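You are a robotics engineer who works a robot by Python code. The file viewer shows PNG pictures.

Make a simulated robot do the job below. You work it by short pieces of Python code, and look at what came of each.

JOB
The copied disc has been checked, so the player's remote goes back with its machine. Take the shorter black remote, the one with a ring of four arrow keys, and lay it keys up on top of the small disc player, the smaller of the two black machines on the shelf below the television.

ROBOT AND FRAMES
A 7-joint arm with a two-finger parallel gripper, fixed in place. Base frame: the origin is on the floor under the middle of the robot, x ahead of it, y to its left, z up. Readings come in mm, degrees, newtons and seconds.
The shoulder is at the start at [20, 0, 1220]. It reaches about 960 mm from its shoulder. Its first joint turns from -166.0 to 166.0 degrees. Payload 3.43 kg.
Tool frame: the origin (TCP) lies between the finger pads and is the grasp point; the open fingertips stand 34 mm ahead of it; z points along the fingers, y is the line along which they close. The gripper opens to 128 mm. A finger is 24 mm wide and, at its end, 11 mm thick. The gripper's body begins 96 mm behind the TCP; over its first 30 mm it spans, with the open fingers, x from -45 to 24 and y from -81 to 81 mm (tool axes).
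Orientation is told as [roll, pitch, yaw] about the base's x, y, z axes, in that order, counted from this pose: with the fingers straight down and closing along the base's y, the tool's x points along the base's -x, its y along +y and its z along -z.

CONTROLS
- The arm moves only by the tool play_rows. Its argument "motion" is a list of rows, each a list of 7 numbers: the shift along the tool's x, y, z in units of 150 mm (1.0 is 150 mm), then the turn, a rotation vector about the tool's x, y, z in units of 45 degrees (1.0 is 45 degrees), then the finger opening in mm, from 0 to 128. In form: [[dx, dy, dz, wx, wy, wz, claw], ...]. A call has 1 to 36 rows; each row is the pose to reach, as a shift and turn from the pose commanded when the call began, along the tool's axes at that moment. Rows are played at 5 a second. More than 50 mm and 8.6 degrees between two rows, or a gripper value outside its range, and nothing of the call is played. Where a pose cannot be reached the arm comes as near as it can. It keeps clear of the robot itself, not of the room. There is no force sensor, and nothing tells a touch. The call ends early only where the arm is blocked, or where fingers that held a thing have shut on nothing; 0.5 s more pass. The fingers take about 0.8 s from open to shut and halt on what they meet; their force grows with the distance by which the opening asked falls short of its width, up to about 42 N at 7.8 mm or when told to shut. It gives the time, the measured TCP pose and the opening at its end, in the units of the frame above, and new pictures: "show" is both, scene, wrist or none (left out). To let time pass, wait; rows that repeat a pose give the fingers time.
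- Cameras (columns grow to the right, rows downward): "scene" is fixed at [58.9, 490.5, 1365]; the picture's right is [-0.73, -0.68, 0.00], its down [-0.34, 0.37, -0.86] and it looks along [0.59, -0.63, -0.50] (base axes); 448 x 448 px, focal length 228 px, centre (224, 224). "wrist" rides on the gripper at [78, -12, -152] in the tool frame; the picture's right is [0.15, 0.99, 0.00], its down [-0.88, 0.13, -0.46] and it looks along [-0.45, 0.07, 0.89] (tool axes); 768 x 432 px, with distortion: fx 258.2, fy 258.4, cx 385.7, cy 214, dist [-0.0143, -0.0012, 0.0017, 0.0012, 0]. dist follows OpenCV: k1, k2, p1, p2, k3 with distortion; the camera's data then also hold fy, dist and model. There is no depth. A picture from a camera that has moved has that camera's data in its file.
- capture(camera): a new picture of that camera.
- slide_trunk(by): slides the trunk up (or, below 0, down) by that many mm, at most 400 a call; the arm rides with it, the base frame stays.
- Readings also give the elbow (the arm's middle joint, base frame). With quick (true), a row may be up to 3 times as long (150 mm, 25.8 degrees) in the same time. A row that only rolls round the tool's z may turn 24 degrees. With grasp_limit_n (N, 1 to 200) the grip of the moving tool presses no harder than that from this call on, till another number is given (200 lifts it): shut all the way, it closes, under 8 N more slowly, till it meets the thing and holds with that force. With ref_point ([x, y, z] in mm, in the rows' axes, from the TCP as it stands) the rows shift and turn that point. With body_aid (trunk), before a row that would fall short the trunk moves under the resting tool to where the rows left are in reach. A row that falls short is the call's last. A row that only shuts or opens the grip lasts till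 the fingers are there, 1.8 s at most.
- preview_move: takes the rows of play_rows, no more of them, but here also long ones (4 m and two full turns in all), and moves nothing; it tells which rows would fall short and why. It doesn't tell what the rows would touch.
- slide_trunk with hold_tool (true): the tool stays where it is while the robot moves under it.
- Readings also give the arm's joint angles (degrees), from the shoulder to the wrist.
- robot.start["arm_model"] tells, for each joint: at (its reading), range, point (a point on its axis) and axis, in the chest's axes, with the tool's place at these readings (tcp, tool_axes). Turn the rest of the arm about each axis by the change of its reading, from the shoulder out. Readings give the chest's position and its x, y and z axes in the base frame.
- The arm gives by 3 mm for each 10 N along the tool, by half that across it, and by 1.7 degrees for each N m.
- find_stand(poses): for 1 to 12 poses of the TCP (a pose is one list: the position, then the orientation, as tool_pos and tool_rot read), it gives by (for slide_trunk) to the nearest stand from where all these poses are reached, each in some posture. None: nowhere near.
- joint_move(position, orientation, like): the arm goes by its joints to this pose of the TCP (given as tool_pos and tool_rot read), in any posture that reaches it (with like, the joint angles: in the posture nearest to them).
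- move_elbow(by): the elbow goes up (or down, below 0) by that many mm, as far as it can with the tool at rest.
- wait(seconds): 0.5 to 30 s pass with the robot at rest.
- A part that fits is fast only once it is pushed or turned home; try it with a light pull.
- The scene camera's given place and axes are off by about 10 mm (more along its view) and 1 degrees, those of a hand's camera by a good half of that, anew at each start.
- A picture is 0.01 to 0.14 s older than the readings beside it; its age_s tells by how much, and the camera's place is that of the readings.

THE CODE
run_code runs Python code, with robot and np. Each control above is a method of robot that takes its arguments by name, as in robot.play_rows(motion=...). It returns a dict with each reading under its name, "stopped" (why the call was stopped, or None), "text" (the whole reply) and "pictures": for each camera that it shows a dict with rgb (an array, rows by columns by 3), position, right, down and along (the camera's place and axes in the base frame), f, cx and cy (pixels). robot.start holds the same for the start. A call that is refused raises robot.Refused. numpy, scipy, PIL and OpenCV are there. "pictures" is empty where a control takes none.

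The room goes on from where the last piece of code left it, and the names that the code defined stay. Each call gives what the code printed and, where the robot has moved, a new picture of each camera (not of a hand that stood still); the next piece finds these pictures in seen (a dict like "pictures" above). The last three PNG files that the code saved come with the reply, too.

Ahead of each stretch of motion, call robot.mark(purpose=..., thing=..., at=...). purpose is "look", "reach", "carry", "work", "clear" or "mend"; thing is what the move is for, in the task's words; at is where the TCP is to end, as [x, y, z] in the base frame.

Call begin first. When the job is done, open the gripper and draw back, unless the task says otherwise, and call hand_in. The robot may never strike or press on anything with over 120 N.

Request:
begin()

```text
The code runs in /workdir/runs/start0.
clock: 0.0
tool_pos: [437.1, -59.9, 1151.0]
tool_rot: [0.0, 0.0, 0.0]
opening: 128.2
joint angles: [11.2, 11.9, 3.3, 111.6, -0.8, 56.5, -7.5]
elbow: [126.1, -19.1, 1565.0]
trunk travel left (down, up): [-284.0, 40.0]
chest position: [-0.8, -1.3, 1220.6]
chest axes: [[1.0, 0.0, 0.0], [0.0, 1.0, 0.0], [0.0, 0.0, 1.0]]
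at 0 s; pictures: scene, wrist
```

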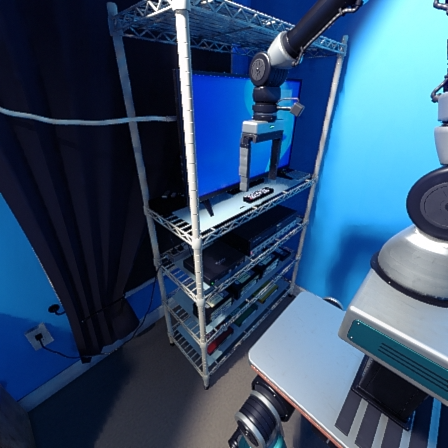

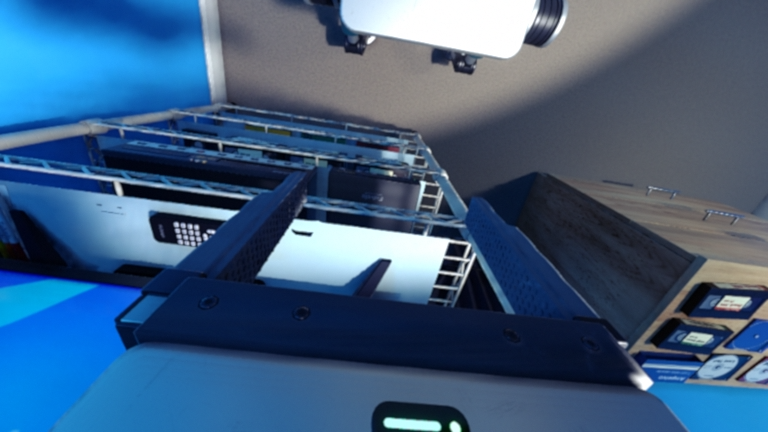

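```python
from PIL import Image
import cv2
print(robot.start.keys())
print(robot.start['text'])
print(robot.start['arm_model'])
P=robot.start['pictures']
for k,v in P.items():
    print(k,{a:b for a,b in v.items() if a!='rgb'})
def crop(pic,box,s,name,gamma=1.0):
    im=pic['rgb'] if isinstance(pic,dict) else pic
    im=im[box[1]:box[3],box[0]:box[2]]
    im=(255*(im/255.)**gamma).astype(np.uint8)
    im=cv2.resize(im,None,fx=s,fy=s,interpolation=cv2.INTER_CUBIC)
    Image.fromarray(im).save(name)
crop(P['scene'],(140,130,330,330),5,'a.png',0.6)
crop(P['wrist'],(0,100,480,330),3,'b.png',0.6)
```

```text
dict_keys(['stopped', 'text', 'clock', 'tool_pos', 'tool_rot', 'opening', 'joint angles', 'elbow', 'trunk travel left (down, up)', 'chest position', 'chest axes', 'pictures', 'arm_model'])
clock: 0.0
tool_pos: [437.1, -59.9, 1151.0]
tool_rot: [0.0, 0.0, 0.0]
opening: 128.2
joint angles: [11.2, 11.9, 3.3, 111.6, -0.8, 56.5, -7.5]
elbow: [126.1, -19.1, 1565.0]
trunk travel left (down, up): [-284.0, 40.0]
chest position: [-0.8, -1.3, 1220.6]
chest axes: [[1.0, 0.0, 0.0], [0.0, 1.0, 0.0], [0.0, 0.0, 1.0]]
{'at': [11.2, 11.86, 3.33, 111.62, -0.82, 56.55, -7.49], 'range': [[-164.0, 164.0], [-84.0, 118.0], [-147.0, 147.0], [2.0, 147.0], [-164.0, 164.0], [-115.0, 115.0], [-172.0, 172.0]], 'point': [[20.0, 0.0, -150.0], [20.0, 0.0, 0.0], [41.8, -4.3, 105.7], [127.5, -19.2, 344.9], [239.7, -34.4, 313.2], [436.6, -60.3, 182.0], [436.6, -60.3, 112.0]], 'axis': [[0.0, 0.0, -1.0], [0.1943, 0.9809, 0.0], [0.2016, -0.0399, 0.9787], [0.1382, 0.9903, 0.0119], [0.8272, -0.1088, -0.5513], [0.1304, 0.9915, 0.0], [0.0, 0.0, -1.0]], 'slides': [False, False, False, False, False, False, False], 'tcp': [436.6, -60.3, -69.0], 'tool_axes': [[-1.0, 0.0, 0.0], [0.0, 1.0, 0.0], [0.0, 0.0, -1.0]]}
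scene {'position': array([  58.9,  490.5, 1365. ]), 'right': array([-0.7306, -0.6828,  0.    ]), 'down': array([-0.3432,  0.3672, -0.8645]), 'along': array([ 0.5903, -0.6316, -0.5026]), 'f': 227.5, 'cx': 224.0, 'cy': 224.0, 'age_s': 0.055}
wrist {'position': array([ 359.6,  -72. , 1303.8]), 'right': array([-1.458e-01,  9.893e-01,  6.000e-04]), 'down': array([0.881 , 0.1296, 0.4549]), 'along': array([ 0.45  ,  0.067 , -0.8905]), 'f': 258.2, 'cx': 385.7, 'cy': 214.0, 'fy': 258.4, 'dist': array([-0.0143, -0.0012,  0.0017,  0.0012,  0.    ]), 'model': 'radial', 'age_s': 0.025}
at 0 s; pictures: a.png, b.png
```

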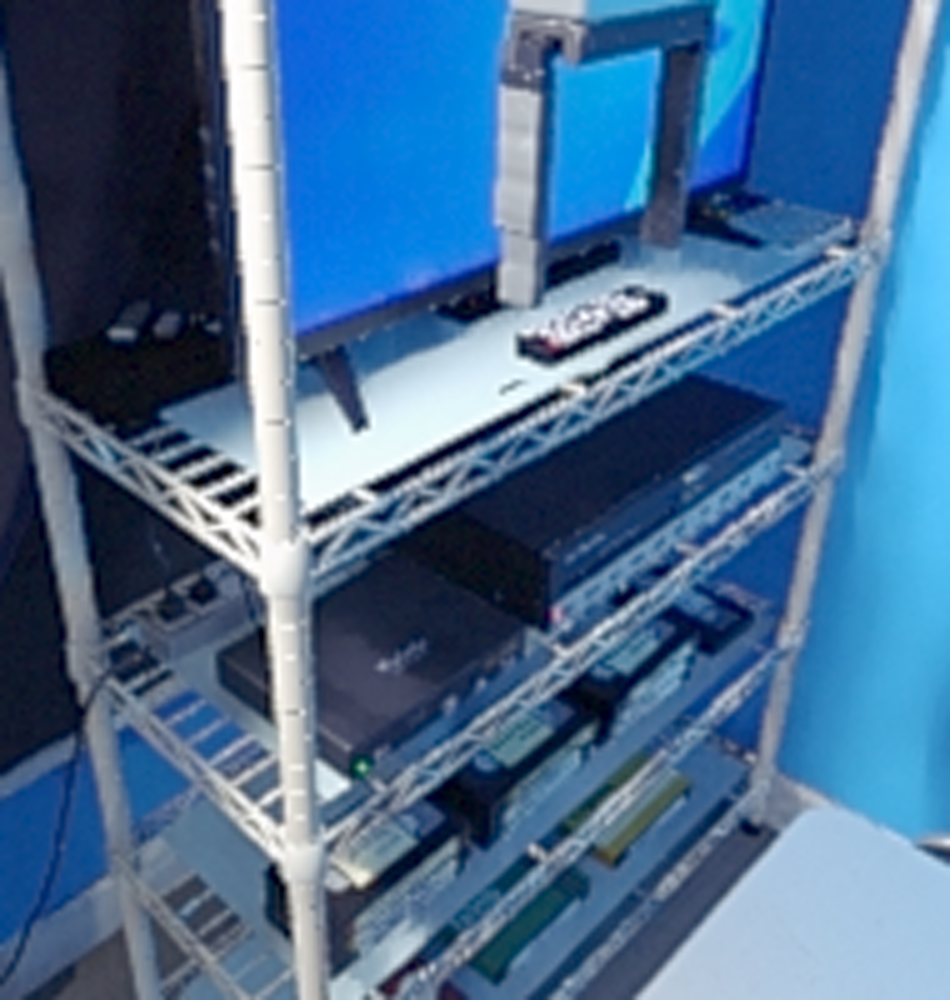

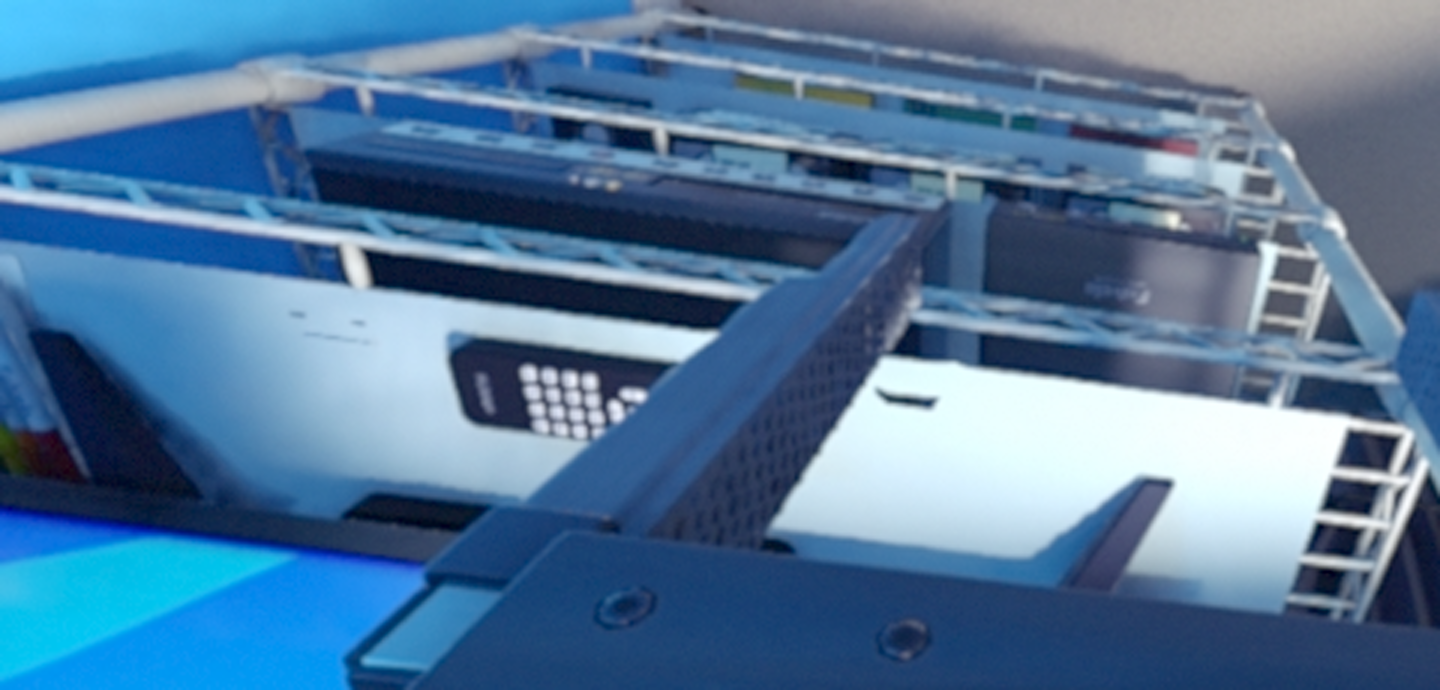

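```python
def avg(cam,n=6):
    ims=[]
    for i in range(n):
        r=robot.capture(camera=cam); p=r['pictures'][cam]; ims.append(p['rgb'].astype(float))
    p=dict(p); p['rgb']=np.mean(ims,0).round().astype(np.uint8); return p
S0=avg('scene'); W0=avg('wrist')
def crop(pic,box,s,name,gamma=1.0,grid=None):
    im=pic['rgb'] if isinstance(pic,dict) else pic
    im=im[box[1]:box[3],box[0]:box[2]]
    im=(255*(im/255.)**gamma).astype(np.uint8)
    im=cv2.resize(im,None,fx=s,fy=s,interpolation=cv2.INTER_CUBIC).copy()
    if grid:
        for u in range((box[0]//grid+1)*grid,box[2],grid):
            x=int((u-box[0]+.5)*s); cv2.line(im,(x,0),(x,8),(255,255,0),1); cv2.putText(im,str(u),(x-12,20),0,0.4,(255,255,0),1)
        for v in range((box[1]//grid+1)*grid,box[3],grid):
            y=int((v-box[1]+.5)*s); cv2.line(im,(0,y),(8,y),(255,255,0),1); cv2.putText(im,str(v),(10,y+4),0,0.4,(255,255,0),1)
    Image.fromarray(im).save(name)
crop(S0,(190,165,320,245),10,'a.png',0.7,10)
crop(S0,(150,200,310,320),8,'b.png',0.55,10)
crop(W0,(280,140,500,320),6,'c.png',0.6,10)
```

```text
at 0 s; pictures: a.png, b.png, c.png
```

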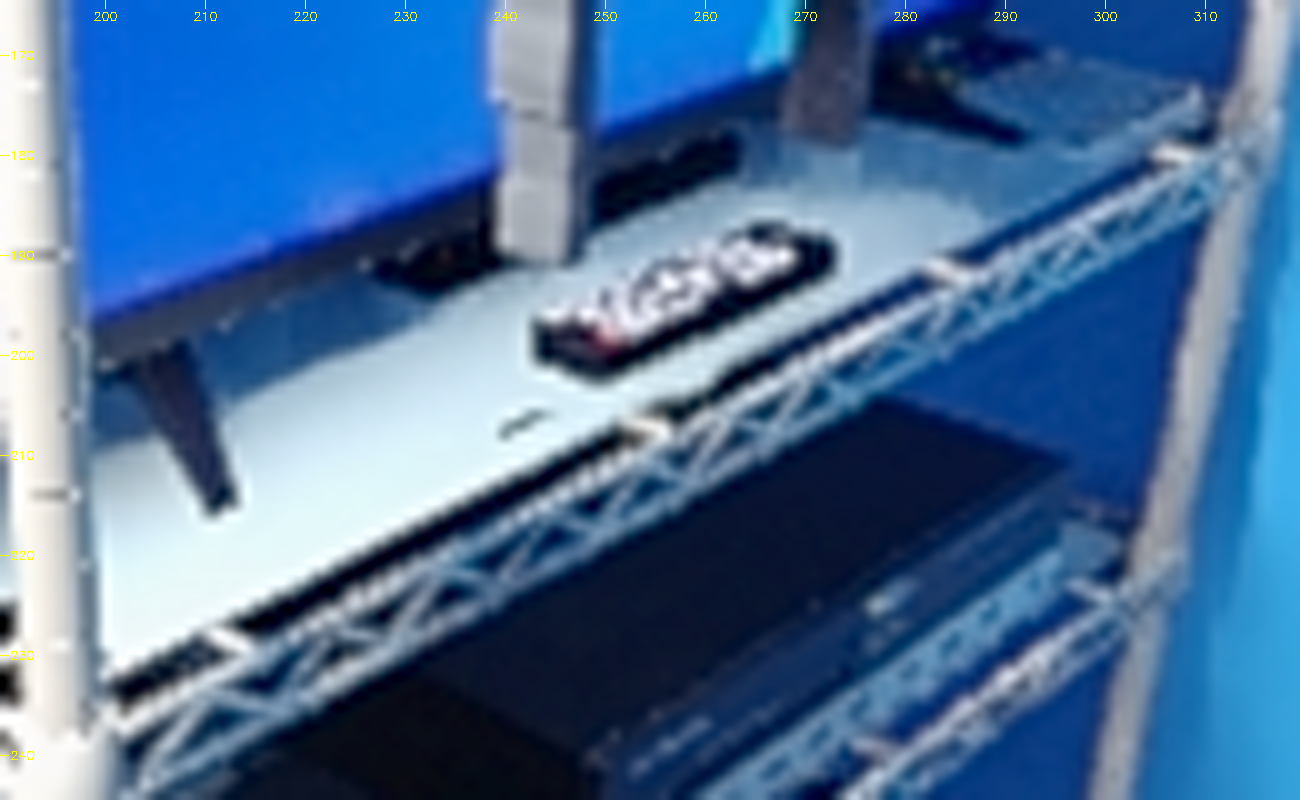

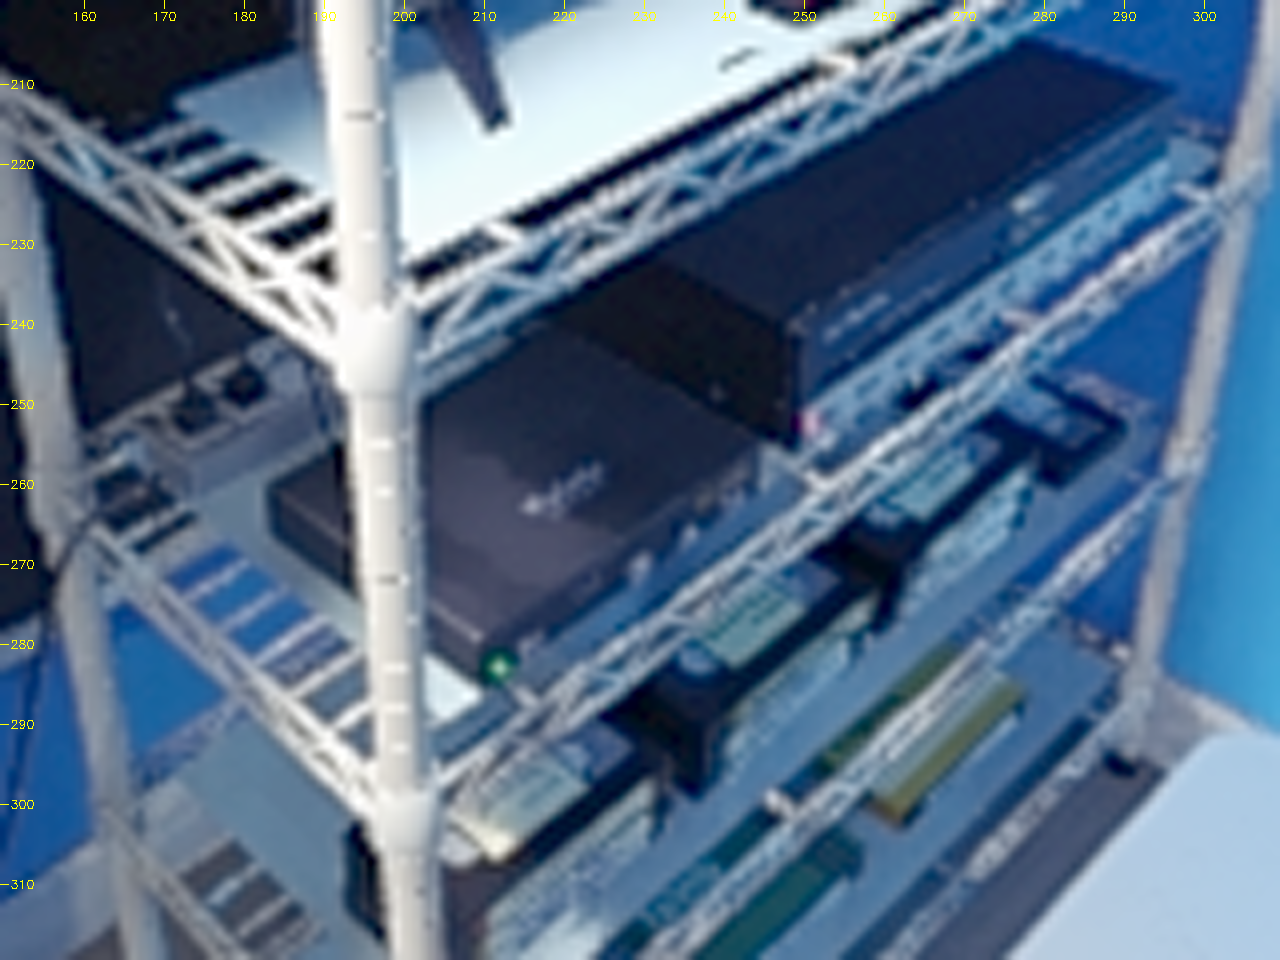

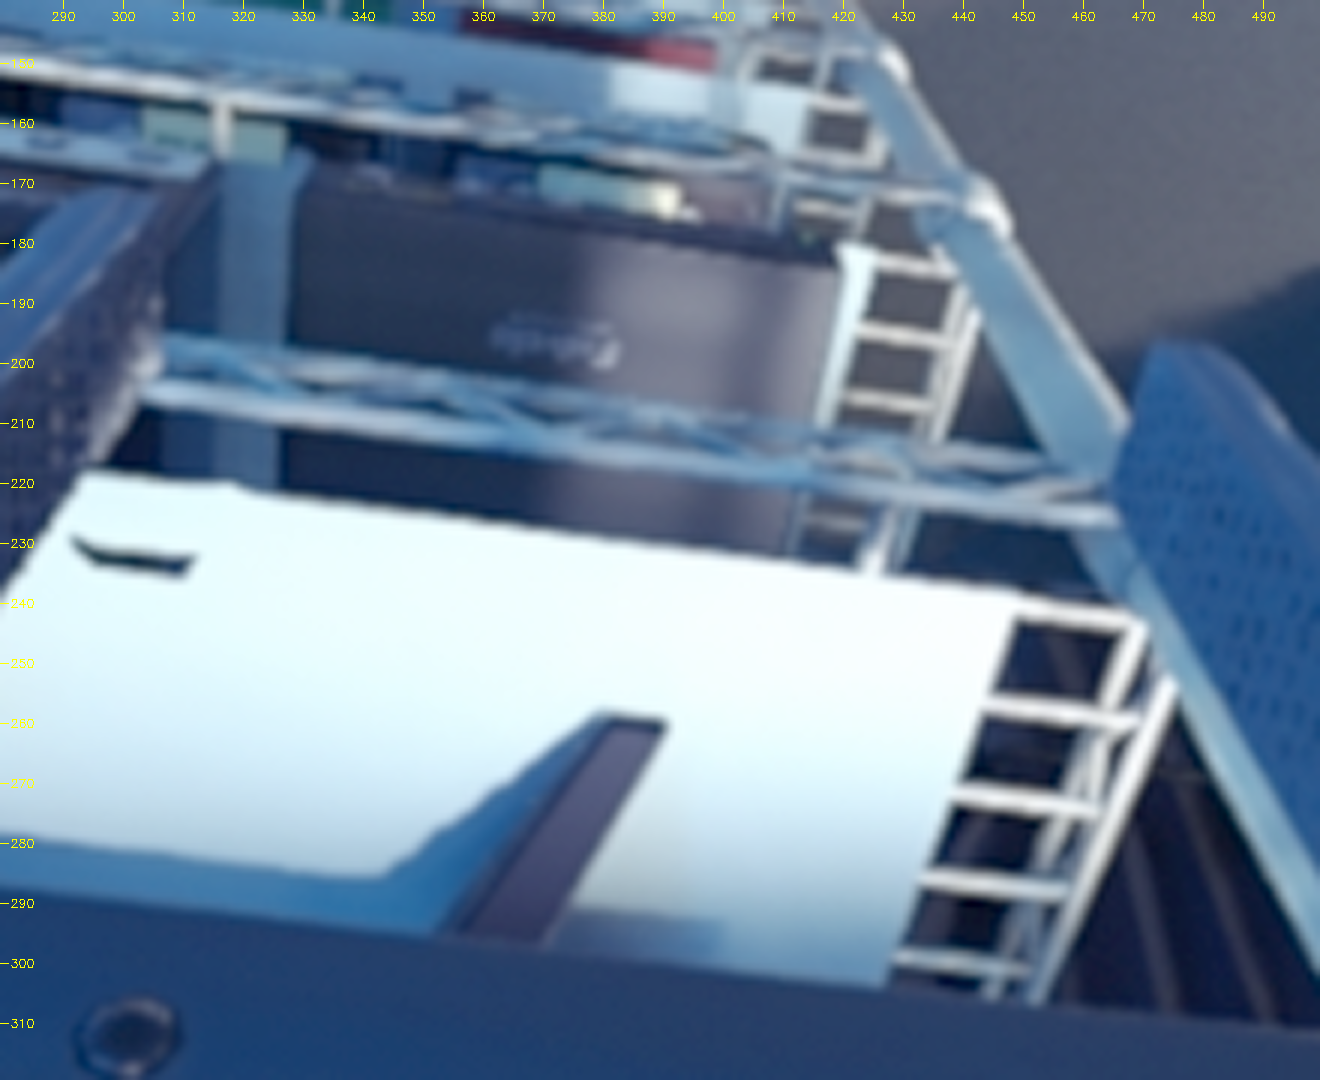

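```python
def ray(p,uv):
    fy=p.get('fy',p['f'])
    if 'dist' in p:
        K=np.array([[p['f'],0,p['cx']],[0,fy,p['cy']],[0,0,1]])
        n=cv2.undistortPoints(np.array([[uv]],float),K,np.array(p['dist']))[0,0]
    else: n=((uv[0]-p['cx'])/p['f'],(uv[1]-p['cy'])/fy)
    d=np.array(p['right'])*n[0]+np.array(p['down'])*n[1]+np.array(p['along'])
    return np.array(p['position'],float),d/np.linalg.norm(d)
def tri(*obs):
    A=np.zeros((3,3));b=np.zeros(3);R=[ray(*o) for o in obs]
    for o,d in R:
        M=np.eye(3)-np.outer(d,d);A+=M;b+=M@o
    X=np.linalg.solve(A,b)
    return X.round(1),[round(float(np.linalg.norm(np.cross(X-o,d))),1) for o,d in R]
def onz(p,uv,z):
    o,d=ray(p,uv);return (o+d*(z-o[2])/d[2]).round(1)
def proj(p,X):
    X=np.atleast_2d(np.array(X,float))-p['position']
    c=np.stack([X@p['right'],X@p['down'],X@p['along']],1)
    K=np.array([[p['f'],0,p['cx']],[0,p.get('fy',p['f']),p['cy']],[0,0,1]])
    return cv2.projectPoints(c,np.zeros(3),np.zeros(3),K,np.array(p.get('dist',np.zeros(5)),float))[0][:,0]
for n,s,w in [('foot tip',(211.8,215.5),(385.5,259.5)),('mark',(242,207),(302,233)),('LED',(211.8,282.7),(414,179)),('logo',(220,260.5),(372,196.5)),
 ('player FL top',(209,279.5),(419.5,184)),('player FR top',(244,254.5),(329,174.5)),('rem R front',(273,188.5),(152,215)),('post TV L',(196,240),(470,226)),('post lower L',(200,300),(440,175)),('post lower R',(305,222),(88,128)),
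 ('cross',(284,191.5),(118,188)),('cross low',(251.5,259),(316.5,161)),('long R',(263,178.5),(124,265))]:
    print(n,tri((S0,s),(W0,w)))
print(proj(S0,[[437,-60+69,1117],[437,-60-69,1117]]))
print(proj(W0,[[425,-60+64,1117],[425,-60-64,1117],[449,-60+64,1117],[449,-60-64,1117]]))
crop(W0,(90,150,330,300),6,'c.png',0.7,10)
crop(S0,(0,0,448,448),3,'a.png',0.6,50)
```

```text
foot tip (array([614.8, -34.8, 959.7]), [1.5, 1.5])
mark (array([ 581.4, -171.5,  959.1]), [3.9, 3.9])
LED (array([559.8,  28.5, 694.6]), [1.1, 1.1])
logo (array([608. , -69.1, 724.8]), [1.7, 1.7])
player FL top (array([562.6,  40.2, 718.4]), [0.9, 0.9])
player FR top (array([ 564.9, -177.7,  720.7]), [5.6, 5.6])
rem R front (array([ 567.1, -376.2,  983.7]), [3.4, 3.4])
post TV L (array([549.6,  96.6, 939. ]), [3.9, 3.9])
post lower L (array([552.4, 100.2, 658. ]), [0.2, 0.2])
post lower R (array([ 564.9, -830.6,  617.8]), [4.5, 4.5])
cross (array([ 547. , -445. ,  953.7]), [4.1, 4.1])
cross low (array([ 549.4, -217.5,  679.3]), [5.8, 5.8])
long R (array([ 657.3, -430. ,  996. ]), [0.8, 0.8])
[[242.32985527 191.83547173]
 [269.17128494 180.03111582]]
[[469.88361223 191.55316098]
 [303.97985274 168.38890908]
 [461.36941117 218.47411516]
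 [303.82105476 197.60669794]]
at 0 s; pictures: c.png, a.png
```

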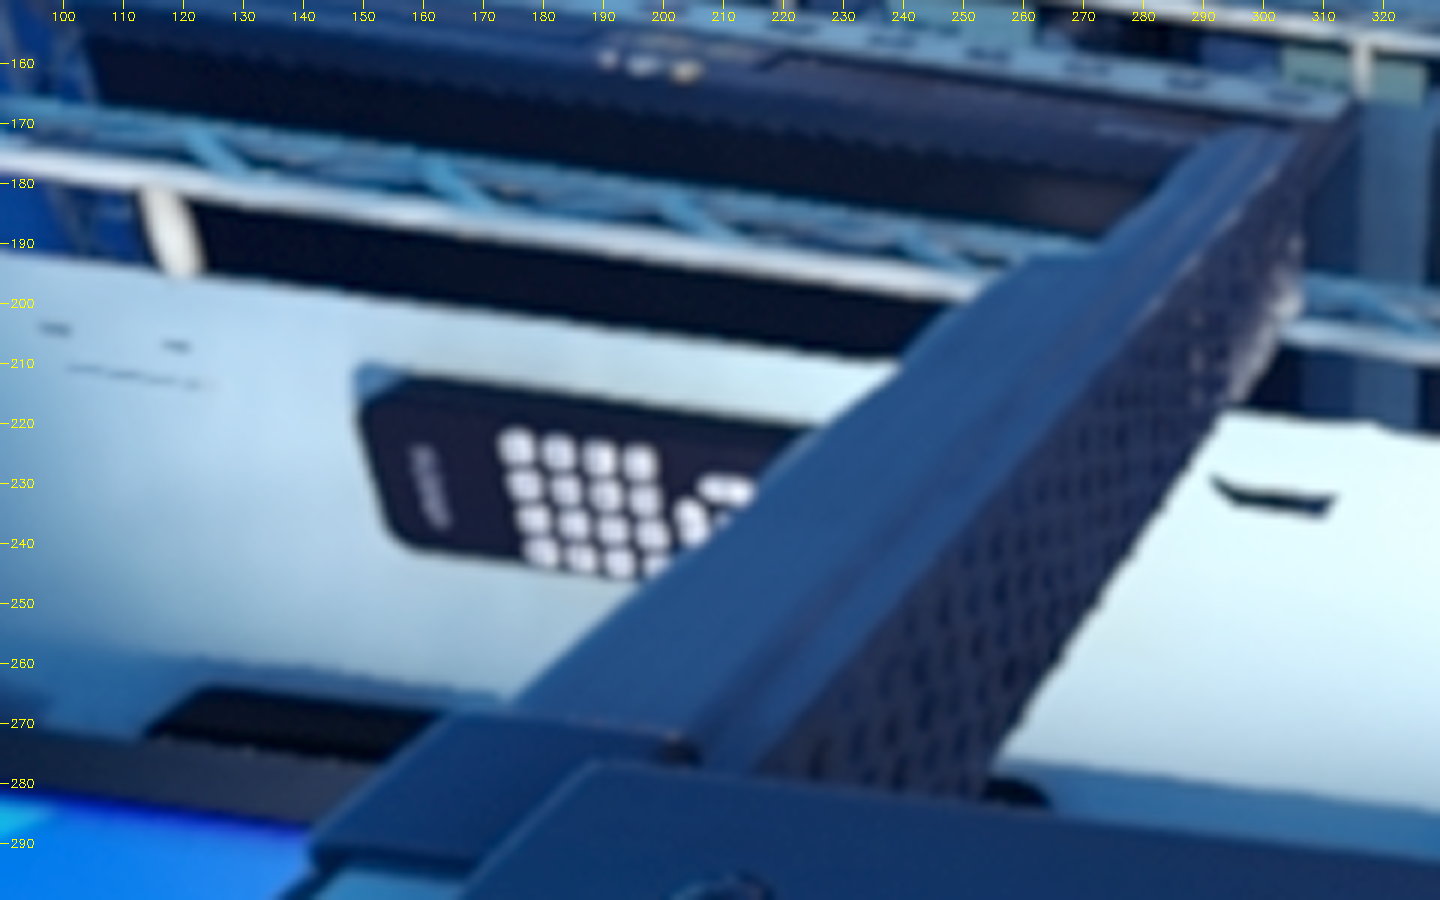

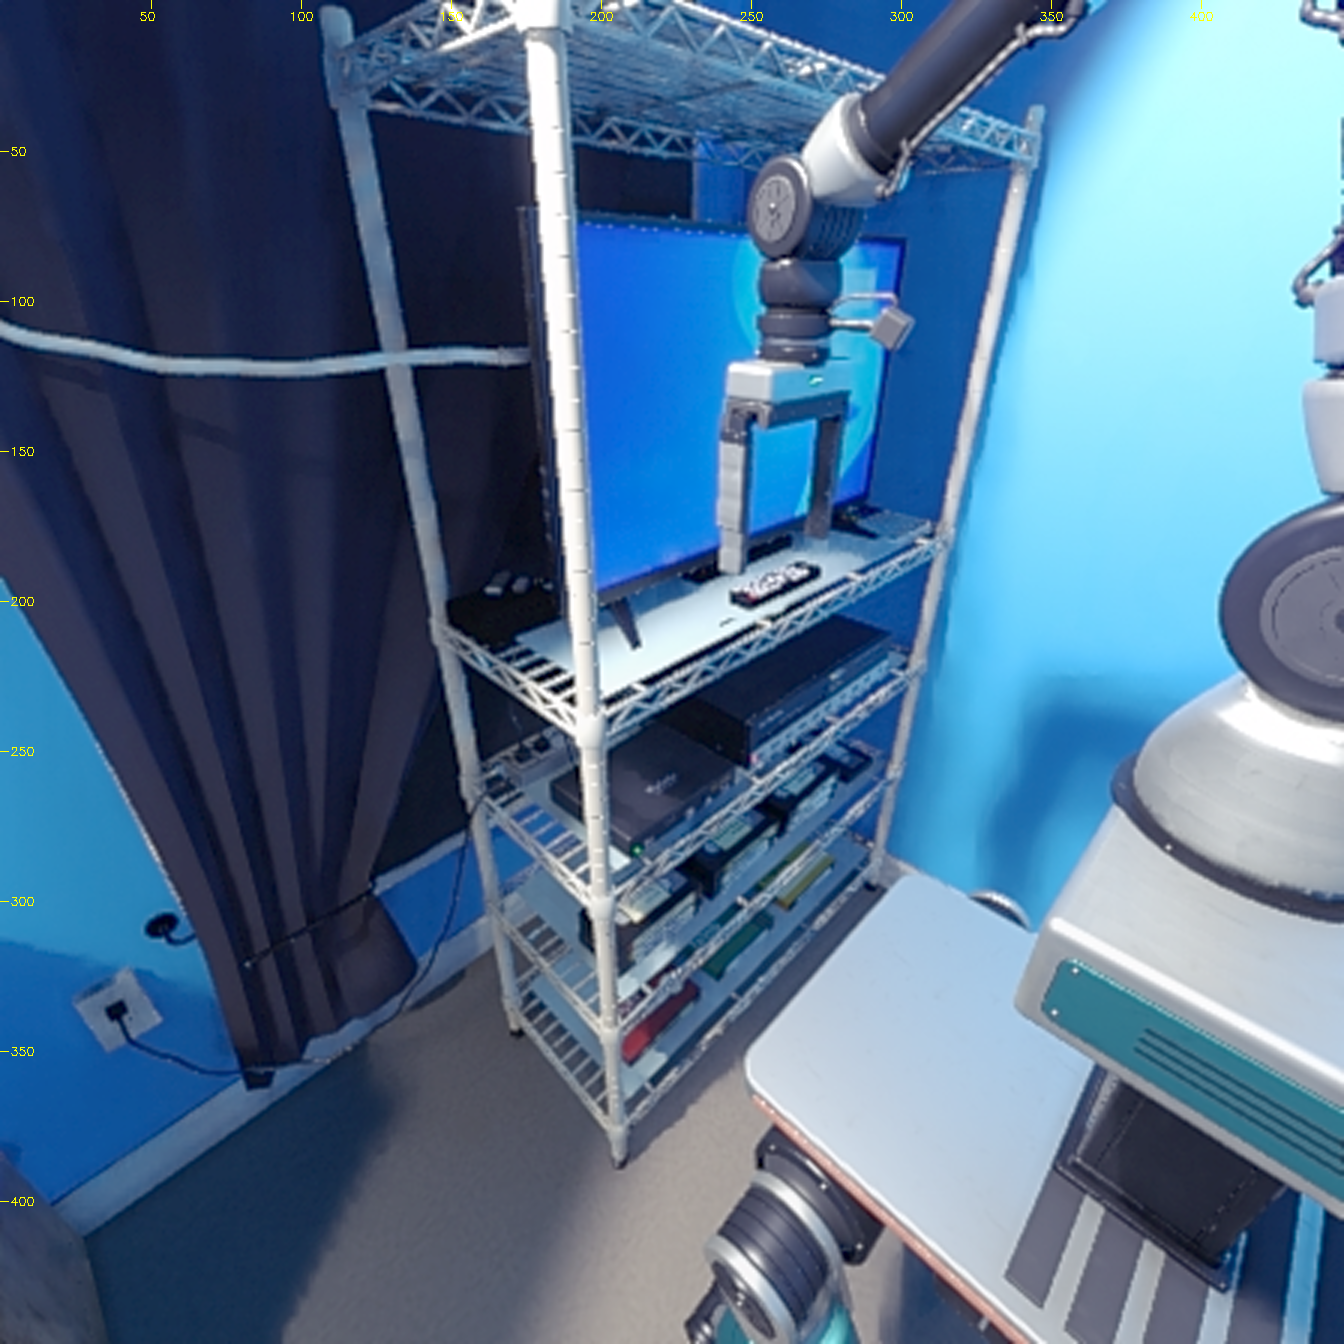

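```python
from scipy.spatial.transform import Rotation as Rot, Slerp
def plane(p,a,b):
    o,d1=ray(p,a);_,d2=ray(p,b);n=np.cross(d1,d2);return o,n/np.linalg.norm(n)
def onplane(p,uv,pl):
    o,d=ray(p,uv);return (o+d*((pl[0]-o)@pl[1])/(d@pl[1])).round(1)
def onx(p,uv,x): return onplane(p,uv,(np.array([x,0,0.]),np.array([1,0,0.])))
pl=plane(W0,(90,281.5),(142,287.5))
print('screen bottom',onplane(S0,(198,196.5),pl),onplane(S0,(267,171.5),pl))
pl=plane(W0,(90,176),(250,198))
print('rail top',onplane(S0,(203,235.5),pl),onplane(S0,(275,196.5),pl))
pl=plane(W0,(310,197.5),(450,216))
print('rail bottom',onplane(S0,(206,244),pl),onplane(S0,(280,202),pl))
for z in (975,980):
  print('remote top',z,[onz(S0,u,z) for u in [(242.8,196.3),(249,199.8),(273.3,188.5),(266,186.5)]],[onz(W0,u,z) for u in [(149,215.5),(155,241),(195,246)]])
print('remote bottom',onz(S0,(249.5,203),958),onz(S0,(273,191.5),958),onz(W0,(158,211.5),958),onz(W0,(224,220.5),958))
print('long',onz(S0,(233,194.3),958),onz(S0,(263.5,181.5),958),onz(W0,(124,264),958),onz(W0,(260,280),958))
print('player',[onz(S0,u,720) for u in [(209,279.5),(244,254.5),(183,260.5),(219,240.5)]])
print('big',onx(S0,(249,239.5),563),onx(S0,(296,210.5),563))
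print('top shelf',onx(S0,(250,25),548),onx(S0,(340,55),548))
print(robot.find_stand(poses=[[590,-275,992,0,-50,-90],[635,-70,755,0,-50,0],[635,-70,755,0,-50,-20]]))
```

```text
screen bottom [ 664.9  -16.1 1027.7] [ 693.8 -519.6 1002.9]
rail top [544.   73.9 951.2] [ 534.8 -352.6  960.2]
rail bottom [547.4  59.4 907.6] [ 551.3 -436.5  900. ]
remote top 975 [array([ 620.1, -228.7,  975. ]), array([ 578. , -217.7,  975. ]), array([ 573.9, -397.1,  975. ]), array([ 613.4, -395.6,  975. ])] [array([ 577.7, -388.1,  975. ]), array([ 622.5, -390.7,  975. ]), array([ 622.9, -330.3,  975. ])]
remote top 980 [array([ 612.9, -219.5,  980. ]), array([ 571.3, -208.6,  980. ]), array([ 567.3, -385.7,  980. ]), array([ 606.3, -384.3,  980. ])] [array([ 574.4, -383.3,  980. ]), array([ 618.5, -385.8,  980. ]), array([ 618.9, -326.4,  980. ])]
remote bottom [ 578.8 -223.8  958. ] [ 576.3 -401.8  958. ] [ 579.8 -388.7  958. ] [ 581.2 -289.9  958. ]
long [ 691.9 -247.3  958. ] [ 688.4 -486.4  958. ] [ 692.8 -473.4  958. ] [ 693.2 -243.5  958. ]
player [array([560.4,  41.2, 720. ]), array([ 559.5, -179.4,  720. ]), array([729.7,  38.3, 720. ]), array([ 722.3, -182.6,  720. ])]
big [ 563.  -215.6  783.3] [ 563.  -664.6  765.4]
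top shelf [ 548.  -134.3 1518.7] [ 548.  -805.4 1509.4]
{'stopped': None, 'text': 'by: 0.0', 'by': 0.0, 'pictures': {}}
at 0 s; pictures: scene, wrist
```

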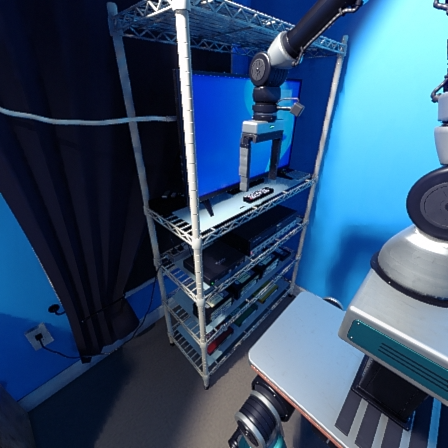

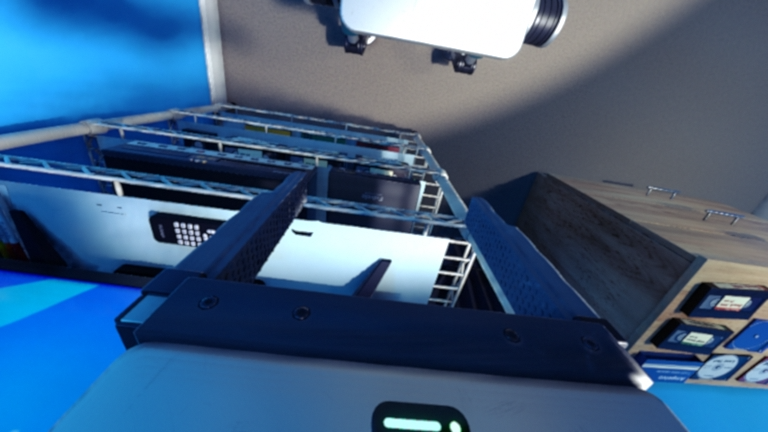

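```python
from scipy.interpolate import PchipInterpolator, CubicSpline
R0=np.diag([-1.,1,-1])
def Rm(rpy): return Rot.from_euler('xyz',rpy,degrees=True).as_matrix()@R0
def rpy(R): return Rot.from_matrix(R@R0.T).as_euler('xyz',degrees=True)
cmd=[437.1,-59.9,1151.0,0,0,0,128]
def path(wps,start=None,vl=32,va=6.5,minrows=3):
    W=np.array([start if start is not None else cmd]+wps,float)
    def cost(a,b): return max(np.linalg.norm(a[:3]-b[:3])/vl,np.degrees(Rot.from_matrix(Rm(a[3:6]).T@Rm(b[3:6])).magnitude())/va,1e-6)
    t=np.r_[0,np.cumsum([cost(a,b) for a,b in zip(W[:-1],W[1:])])]
    f=PchipInterpolator(t,W); tt=np.linspace(0,t[-1],400); D=f(tt)
    s=np.r_[0,np.cumsum([cost(a,b) for a,b in zip(D[:-1],D[1:])])]
    n=max(minrows,int(np.ceil(s[-1]+2)))
    w=np.minimum(1,np.minimum(np.arange(1,n+1),np.arange(n,0,-1))/3.); u=np.cumsum(w)/w.sum()*s[-1]
    return f(np.interp(u,s,tt))
def rows(Ps,start=None):
    c=np.array(start if start is not None else cmd,float); Rc=Rm(c[3:6]); out=[]
    for p in Ps:
        out.append([*(Rc.T@(p[:3]-c[:3])/150),*(Rot.from_matrix(Rc.T@Rm(p[3:6])).as_rotvec(degrees=True)/45),float(np.clip(p[6],0,128))])
    return [[float(x) for x in r] for r in out]
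def go(Ps,**kw):
    global cmd
    r=robot.play_rows(motion=rows(Ps),**kw); print(r['text'])
    if r['stopped'] is None: cmd=list(Ps[-1])
    else: print('STOPPED',r['stopped'])
    return r
AM=robot.start['arm_model']
def fk(q,chest=np.array([-0.8,-1.3,1220.6])):
    R=np.eye(3);t=np.zeros(3);pts=[];ax=[]
    for i in range(7):
        p=np.array(AM['point'][i]);a=np.array(AM['axis'][i]);a=a/np.linalg.norm(a)
        pts.append(R@p+t+chest);ax.append(R@a)
        Ri=Rot.from_rotvec(a*np.radians(q[i]-AM['at'][i])).as_matrix()
        t=R@(p-Ri@p)+t;R=R@Ri
    return R@np.array(AM['tcp'])+t+chest,R@np.array(AM['tool_axes']).T,np.array(pts),np.array(ax)
def ik(P,q):
    q=np.array(q,float)
    for k in range(80):
        p,R,pts,ax=fk(q)
        e=np.r_[(P[:3]-p)/300,Rot.from_matrix(Rm(P[3:6])@R.T).as_rotvec()]
        if np.linalg.norm(e)<1e-4:break
        J=np.vstack([np.cross(ax,p-pts).T/300,ax.T])
        q+=np.degrees(J.T@np.linalg.solve(J@J.T+1e-3*np.eye(6),e))*0.7
    return q
P1=path([[520,-228,1062,0,-52,-90,80]])
print(len(P1)); print(robot.preview_move(motion=rows(P1))['text'])
q=AM['at']
g=[600,-265,993,0,-52,-90,80]
allP=np.vstack([P1,path([g],P1[-1]),path([[585,-265,1030,0,-52,-90,45],[440,-200,1030,0,-52,-45,45],[390,-130,920,0,-52,20,45],[430,-110,790,0,-52,38,45],[612,-75,754,0,-52,38,45]],g)])
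for i,p in enumerate(allP):
    q=ik(p,q); _,_,pts,_=fk(q)
    if i%2==0: print(i,p[:6].round(),q.round(),pts[3].round(),pts[5].round())
print(robot.preview_move(motion=rows(allP[1::2]))['text'])
```

```text
18
every row is in reach
0 [ 4.390e+02 -6.300e+01  1.149e+03  0.000e+00 -1.000e+00 -2.000e+00] [ 11.  12.   3. 112.  -1.  55.  -6.] [ 127.  -21. 1566.] [ 434.  -63. 1400.]
2 [ 447.  -81. 1140.    0.   -7.  -11.] [ 12.  11.   1. 115.  -0.  47.   1.] [ 121.  -21. 1567.] [ 420.  -75. 1389.]
4 [ 458. -102. 1129.    0.  -13.  -23.] [ 10.  11.  -2. 119.  -4.  38.  13.] [ 119.  -20. 1568.] [ 406.  -80. 1373.]
6 [ 468. -123. 1118.    0.  -19.  -34.] [  6.  11.  -6. 122. -12.  29.  32.] [ 125.  -15. 1566.] [ 399.  -76. 1354.]
8 [ 479. -144. 1106.    0.  -26.  -45.] [ -4.  14. -15. 123. -27.  24.  58.] [ 141.   -2. 1561.] [ 401.  -66. 1332.]
10 [ 489. -165. 1095.    0.  -32.  -56.] [-16.  20. -27. 122. -41.  23.  84.] [ 170.   25. 1548.] [ 414.  -53. 1307.]
12 [ 499. -186. 1084.    0.  -39.  -67.] [-24.  28. -35. 118. -46.  26. 102.] [ 207.   61. 1524.] [ 439.  -40. 1279.]
14 [ 510. -207. 1073.    0.  -46.  -79.] [-27.  38. -38. 112. -44.  32. 113.] [ 246.   89. 1488.] [ 475.  -31. 1249.]
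16 [ 518. -224. 1064.    0.  -51.  -88.] [-26.  46. -39. 104. -40.  40. 117.] [ 279.  100. 1452.] [ 512.  -30. 1222.]
18 [ 527. -231. 1056.    0.  -52.  -90.] [-24.  49. -38. 101. -38.  42. 118.] [ 291.   98. 1437.] [ 527.  -33. 1211.]
20 [ 560. -247. 1028.    0.  -52.  -90.] [-20.  55. -36.  92. -36.  42. 116.] [ 320.   83. 1403.] [ 560.  -49. 1182.]
22 [ 593. -262.  999.    0.  -52.  -90.] [-15.  62. -33.  82. -35.  44. 114.] [ 344.   64. 1366.] [ 593.  -64. 1153.]
24 [ 597. -265. 1003.    0.  -52.  -90.] [-14.  61. -33.  81. -34.  44. 113.] [ 344.   61. 1366.] [ 597.  -67. 1158.]
26 [ 562. -261. 1030.    0.  -52.  -87.] [-19.  55. -37.  93. -38.  39. 115.] [ 320.   78. 1406.] [ 554.  -63. 1185.]
28 [ 512. -242. 1030.    0.  -52.  -75.] [-33.  52. -49. 115. -52.  17. 125.] [ 284.  136. 1425.] [ 459.  -51. 1185.]
30 [ 474. -223. 1030.    0.  -52.  -62.] [-51.  68. -72. 130. -55. -15. 132.] [ 258.  241. 1343.] [ 380.  -49. 1185.]
32 [ 446. -205. 1030.    0.  -52.  -49.] [-57.  82. -79. 141. -42. -40. 119.] [ 244.  279. 1266.] [ 315.  -56. 1185.]
34 [ 429. -189. 1027.    0.  -52.  -36.] [-55.  88. -80. 149. -33. -60. 105.] [ 253.  275. 1229.] [ 268.  -73. 1182.]
36 [ 415. -174. 1015.    0.  -52.  -23.] [-50.  92. -78. 152. -26. -80.  93.] [ 279.  249. 1199.] [ 233.  -98. 1169.]
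38 [ 404. -161.  995.    0.  -52.  -10.] [-42.  97. -74. 153. -21. -99.  82.] [ 308.  210. 1165.] [ 209. -127. 1150.]
40 [ 395. -148.  968.    0.  -52.    3.] [ -35.  103.  -70.  149.  -18. -114.   72.] [ 324.  170. 1126.] [ 198. -159. 1123.]
42 [ 390. -134.  933.    0.  -52.   16.] [ -31.  110.  -68.  143.  -15. -124.   64.] [ 323.  141. 1085.] [ 200. -189. 1087.]
44 [ 396. -123.  878.    0.  -52.   28.] [ -29.  116.  -64.  133.  -12. -126.   57.] [ 310.  125. 1046.] [ 221. -216. 1032.]
46 [ 414. -116.  817.    0.  -52.   36.] [ -29.  121.  -63.  121.  -10. -122.   53.] [ 297.  114. 1019.] [ 253. -231.  971.]
48 [ 457. -102.  776.    0.  -52.   38.] [ -29.  122.  -62.  111.  -10. -114.   54.] [ 294.  117. 1017.] [ 301. -224.  931.]
50 [518. -90. 761.   0. -52.  38.] [ -29.  120.  -65.  101.  -11. -104.   57.] [ 302.  116. 1028.] [ 362. -212.  915.]
52 [580. -80. 755.   0. -52.  38.] [-26. 118. -68.  91. -13. -96.  61.] [ 313.  106. 1038.] [ 425. -202.  909.]
54 [612. -75. 754.   0. -52.  38.] [-24. 118. -70.  85. -14. -92.  63.] [ 319.   98. 1043.] [ 456. -197.  909.]
would fall short: row 18, 19, 20, 21, 22, 23, 24 (row 18: joint 4 at its end (1 is at the shoulder); short by 18.0 mm and 10.0 degrees; another posture of the arm reaches the last pose; with body_aid the robot looks for a place from which the rows are in reach)
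at 0 s; pictures: scene, wrist
```

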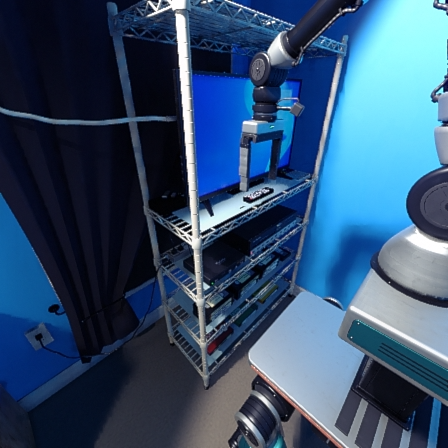

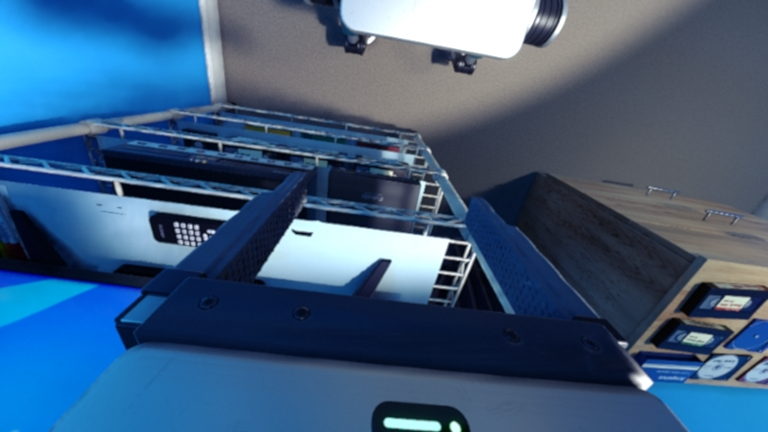

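```python
np.set_printoptions(suppress=True,linewidth=160)
for yawf in (0,35):
    C=path([[585,-265,1030,0,-52,-90,45],[460,-250,1025,0,-52,-80,45],[440,-190,890,0,-52,-55,45],[460,-130,790,0,-52,-20+yawf/3,45],[612,-75,770,0,-52,yawf,45]],g)
    allP=np.vstack([P1,path([g],P1[-1]),C])
    q=AM['at']
    for i,p in enumerate(allP):
        q=ik(p,q); _,_,pts,_=fk(q)
        if i%2==0 and i>22: print(i,p[:6].round(),q.round(),pts[3].round(),pts[5].round())
    print(robot.preview_move(motion=rows(allP[1::2]))['text'])
```

```text
24 [ 598. -265. 1003.    0.  -52.  -90.] [-14.  61. -33.  81. -34.  45. 113.] [ 345.   60. 1366.] [ 598.  -67. 1158.]
26 [ 563. -264. 1030.    0.  -52.  -89.] [-18.  55. -36.  92. -37.  41. 115.] [ 323.   74. 1403.] [ 561.  -66. 1184.]
28 [ 500. -258. 1028.    0.  -52.  -85.] [-26.  51. -43. 109. -44.  28. 122.] [ 295.  107. 1427.] [ 484.  -61. 1183.]
30 [ 453. -241. 1011.    0.  -52.  -76.] [-41.  57. -57. 125. -54.   7. 135.] [ 276.  182. 1398.] [ 404.  -49. 1165.]
32 [ 444. -217.  953.    0.  -52.  -66.] [-53.  81. -65. 130. -47. -16. 141.] [ 262.  264. 1261.] [ 364.  -36. 1107.]
34 [ 440. -192.  895.    0.  -52.  -56.] [-61.  99. -62. 132. -32. -30. 138.] [ 219.  291. 1147.] [ 330.  -28. 1049.]
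36 [ 443. -169.  849.    0.  -52.  -43.] [-69. 114. -58. 132. -17. -42. 134.] [ 165.  287. 1058.] [ 298.  -34. 1003.]
38 [ 450. -149.  811.    0.  -52.  -30.] [-75. 125. -53. 130.  -3. -50. 129.] [121. 264. 996.] [279. -49. 966.]
40 [ 465. -124.  787.    0.  -52.  -18.] [-79. 133. -51. 126.   6. -57. 124.] [ 93. 235. 957.] [277. -65. 941.]
42 [ 520. -100.  775.    0.  -52.   -8.] [-75. 140. -60. 118.   7. -61. 123.] [105. 202. 934.] [324. -73. 930.]
44 [581. -83. 771.   0. -52.  -2.] [-66. 143. -73. 108.   6. -60. 124.] [135. 173. 926.] [384. -75. 925.]
46 [612. -75. 770.   0. -52.   0.] [-60. 143. -80. 103.   5. -60. 124.] [155. 163. 928.] [414. -75. 925.]
every row is in reach
24 [ 598. -265. 1003.    0.  -52.  -90.] [-14.  61. -33.  81. -34.  45. 113.] [ 345.   60. 1366.] [ 598.  -67. 1158.]
26 [ 562. -264. 1030.    0.  -52.  -89.] [-18.  55. -36.  92. -37.  41. 115.] [ 323.   74. 1403.] [ 560.  -66. 1184.]
28 [ 499. -258. 1028.    0.  -52.  -85.] [-26.  51. -43. 110. -44.  28. 122.] [ 295.  108. 1428.] [ 482.  -61. 1182.]
30 [ 452. -240. 1009.    0.  -52.  -76.] [-41.  58. -57. 125. -54.   7. 135.] [ 276.  184. 1395.] [ 403.  -49. 1164.]
32 [ 444. -216.  951.    0.  -52.  -66.] [-53.  81. -64. 130. -46. -16. 141.] [ 262.  265. 1259.] [ 364.  -35. 1105.]
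34 [ 440. -191.  892.    0.  -52.  -56.] [-61. 100. -62. 132. -31. -31. 138.] [ 216.  292. 1142.] [ 329.  -28. 1047.]
36 [ 442. -171.  853.    0.  -52.  -43.] [-68. 114. -58. 133. -16. -43. 134.] [ 166.  286. 1056.] [ 296.  -37. 1008.]
38 [ 447. -155.  822.    0.  -52.  -30.] [-74. 125. -54. 131.  -3. -53. 128.] [126. 261. 995.] [275. -57. 976.]
40 [ 454. -140.  799.    0.  -52.  -17.] [-77. 134. -51. 129.   8. -62. 123.] [100. 227. 952.] [265. -83. 953.]
42 [ 465. -124.  787.    0.  -52.   -4.] [-78. 143. -51. 125.  16. -71. 118.] [ 87. 190. 921.] [ 268. -111.  941.]
44 [ 498. -108.  778.    0.  -52.    9.] [-75. 152. -59. 118.  22. -77. 116.] [ 87. 136. 893.] [ 303. -139.  933.]
46 [551. -91. 772.   0. -52.  22.] [-57. 167. -87. 106.  31. -78. 120.] [ 93.  46. 870.] [ 368. -166.  927.]
48 [602. -78. 770.   0. -52.  33.] [ -29.  157. -111.   93.   28.  -85.  107.] [169.  43. 895.] [ 436. -185.  925.]
every row is in reach
at 0 s; pictures: scene, wrist
```

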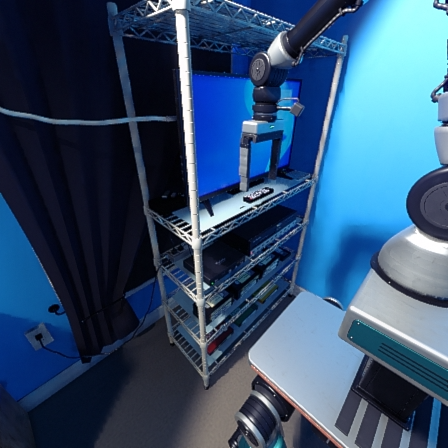

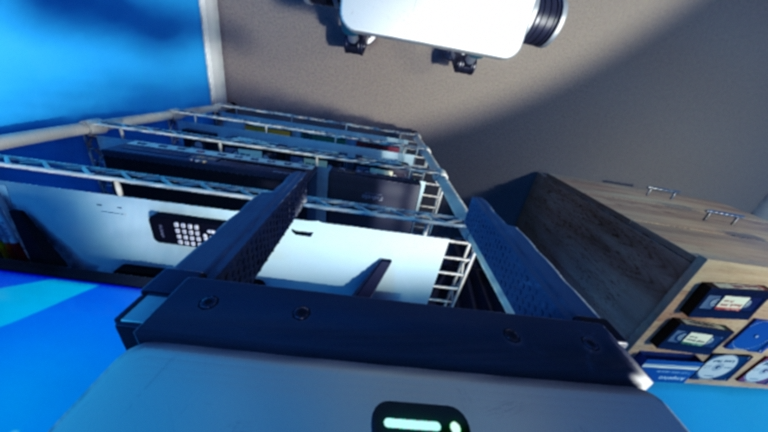

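```python
P1=path([[545,-238,1052,0,-52,-90,76]])
print(robot.preview_move(motion=rows(P1))['text'])
robot.mark(purpose="reach",thing="the shorter black remote",at=[545,-238,1052])
r=go(P1)
S1=avg('scene'); W1=avg('wrist')
crop(W1,(0,0,768,432),2,'a.png',0.7,50)
crop(S1,(150,60,330,260),5,'b.png',0.7,20)
print({a:b for a,b in W1.items() if a!='rgb'})
```

```text
every row is in reach
clock: 4.2
tool_pos: [544.3, -238.6, 1051.4]
tool_rot: [-0.3, -51.8, -90.0]
opening: 75.9
joint angles: [-25.8, 53.3, -43.3, 96.3, -29.1, 40.4, 109.8]
elbow: [304.7, 111.3, 1414.7]
joints allow a turn about the tool's z of: [130.0, -300.0]
trunk travel left (down, up): [-284.0, 40.0]
chest position: [-0.8, -1.3, 1220.6]
chest axes: [[1.0, 0.0, 0.0], [0.0, 1.0, 0.0], [0.0, 0.0, 1.0]]
{'position': array([ 533.7,  -70.8, 1085.8]), 'right': array([ 0.9892,  0.0885, -0.117 ]), 'down': array([ 0.1318, -0.1858,  0.9738]), 'along': array([ 0.0645, -0.9786, -0.1954]), 'f': 258.2, 'cx': 385.7, 'cy': 214.0, 'fy': 258.4, 'dist': array([-0.0143, -0.0012,  0.0017,  0.0012,  0.    ]), 'model': 'radial', 'age_s': 0.051}
at 4 s; pictures: scene, wrist, a.png, b.png
```

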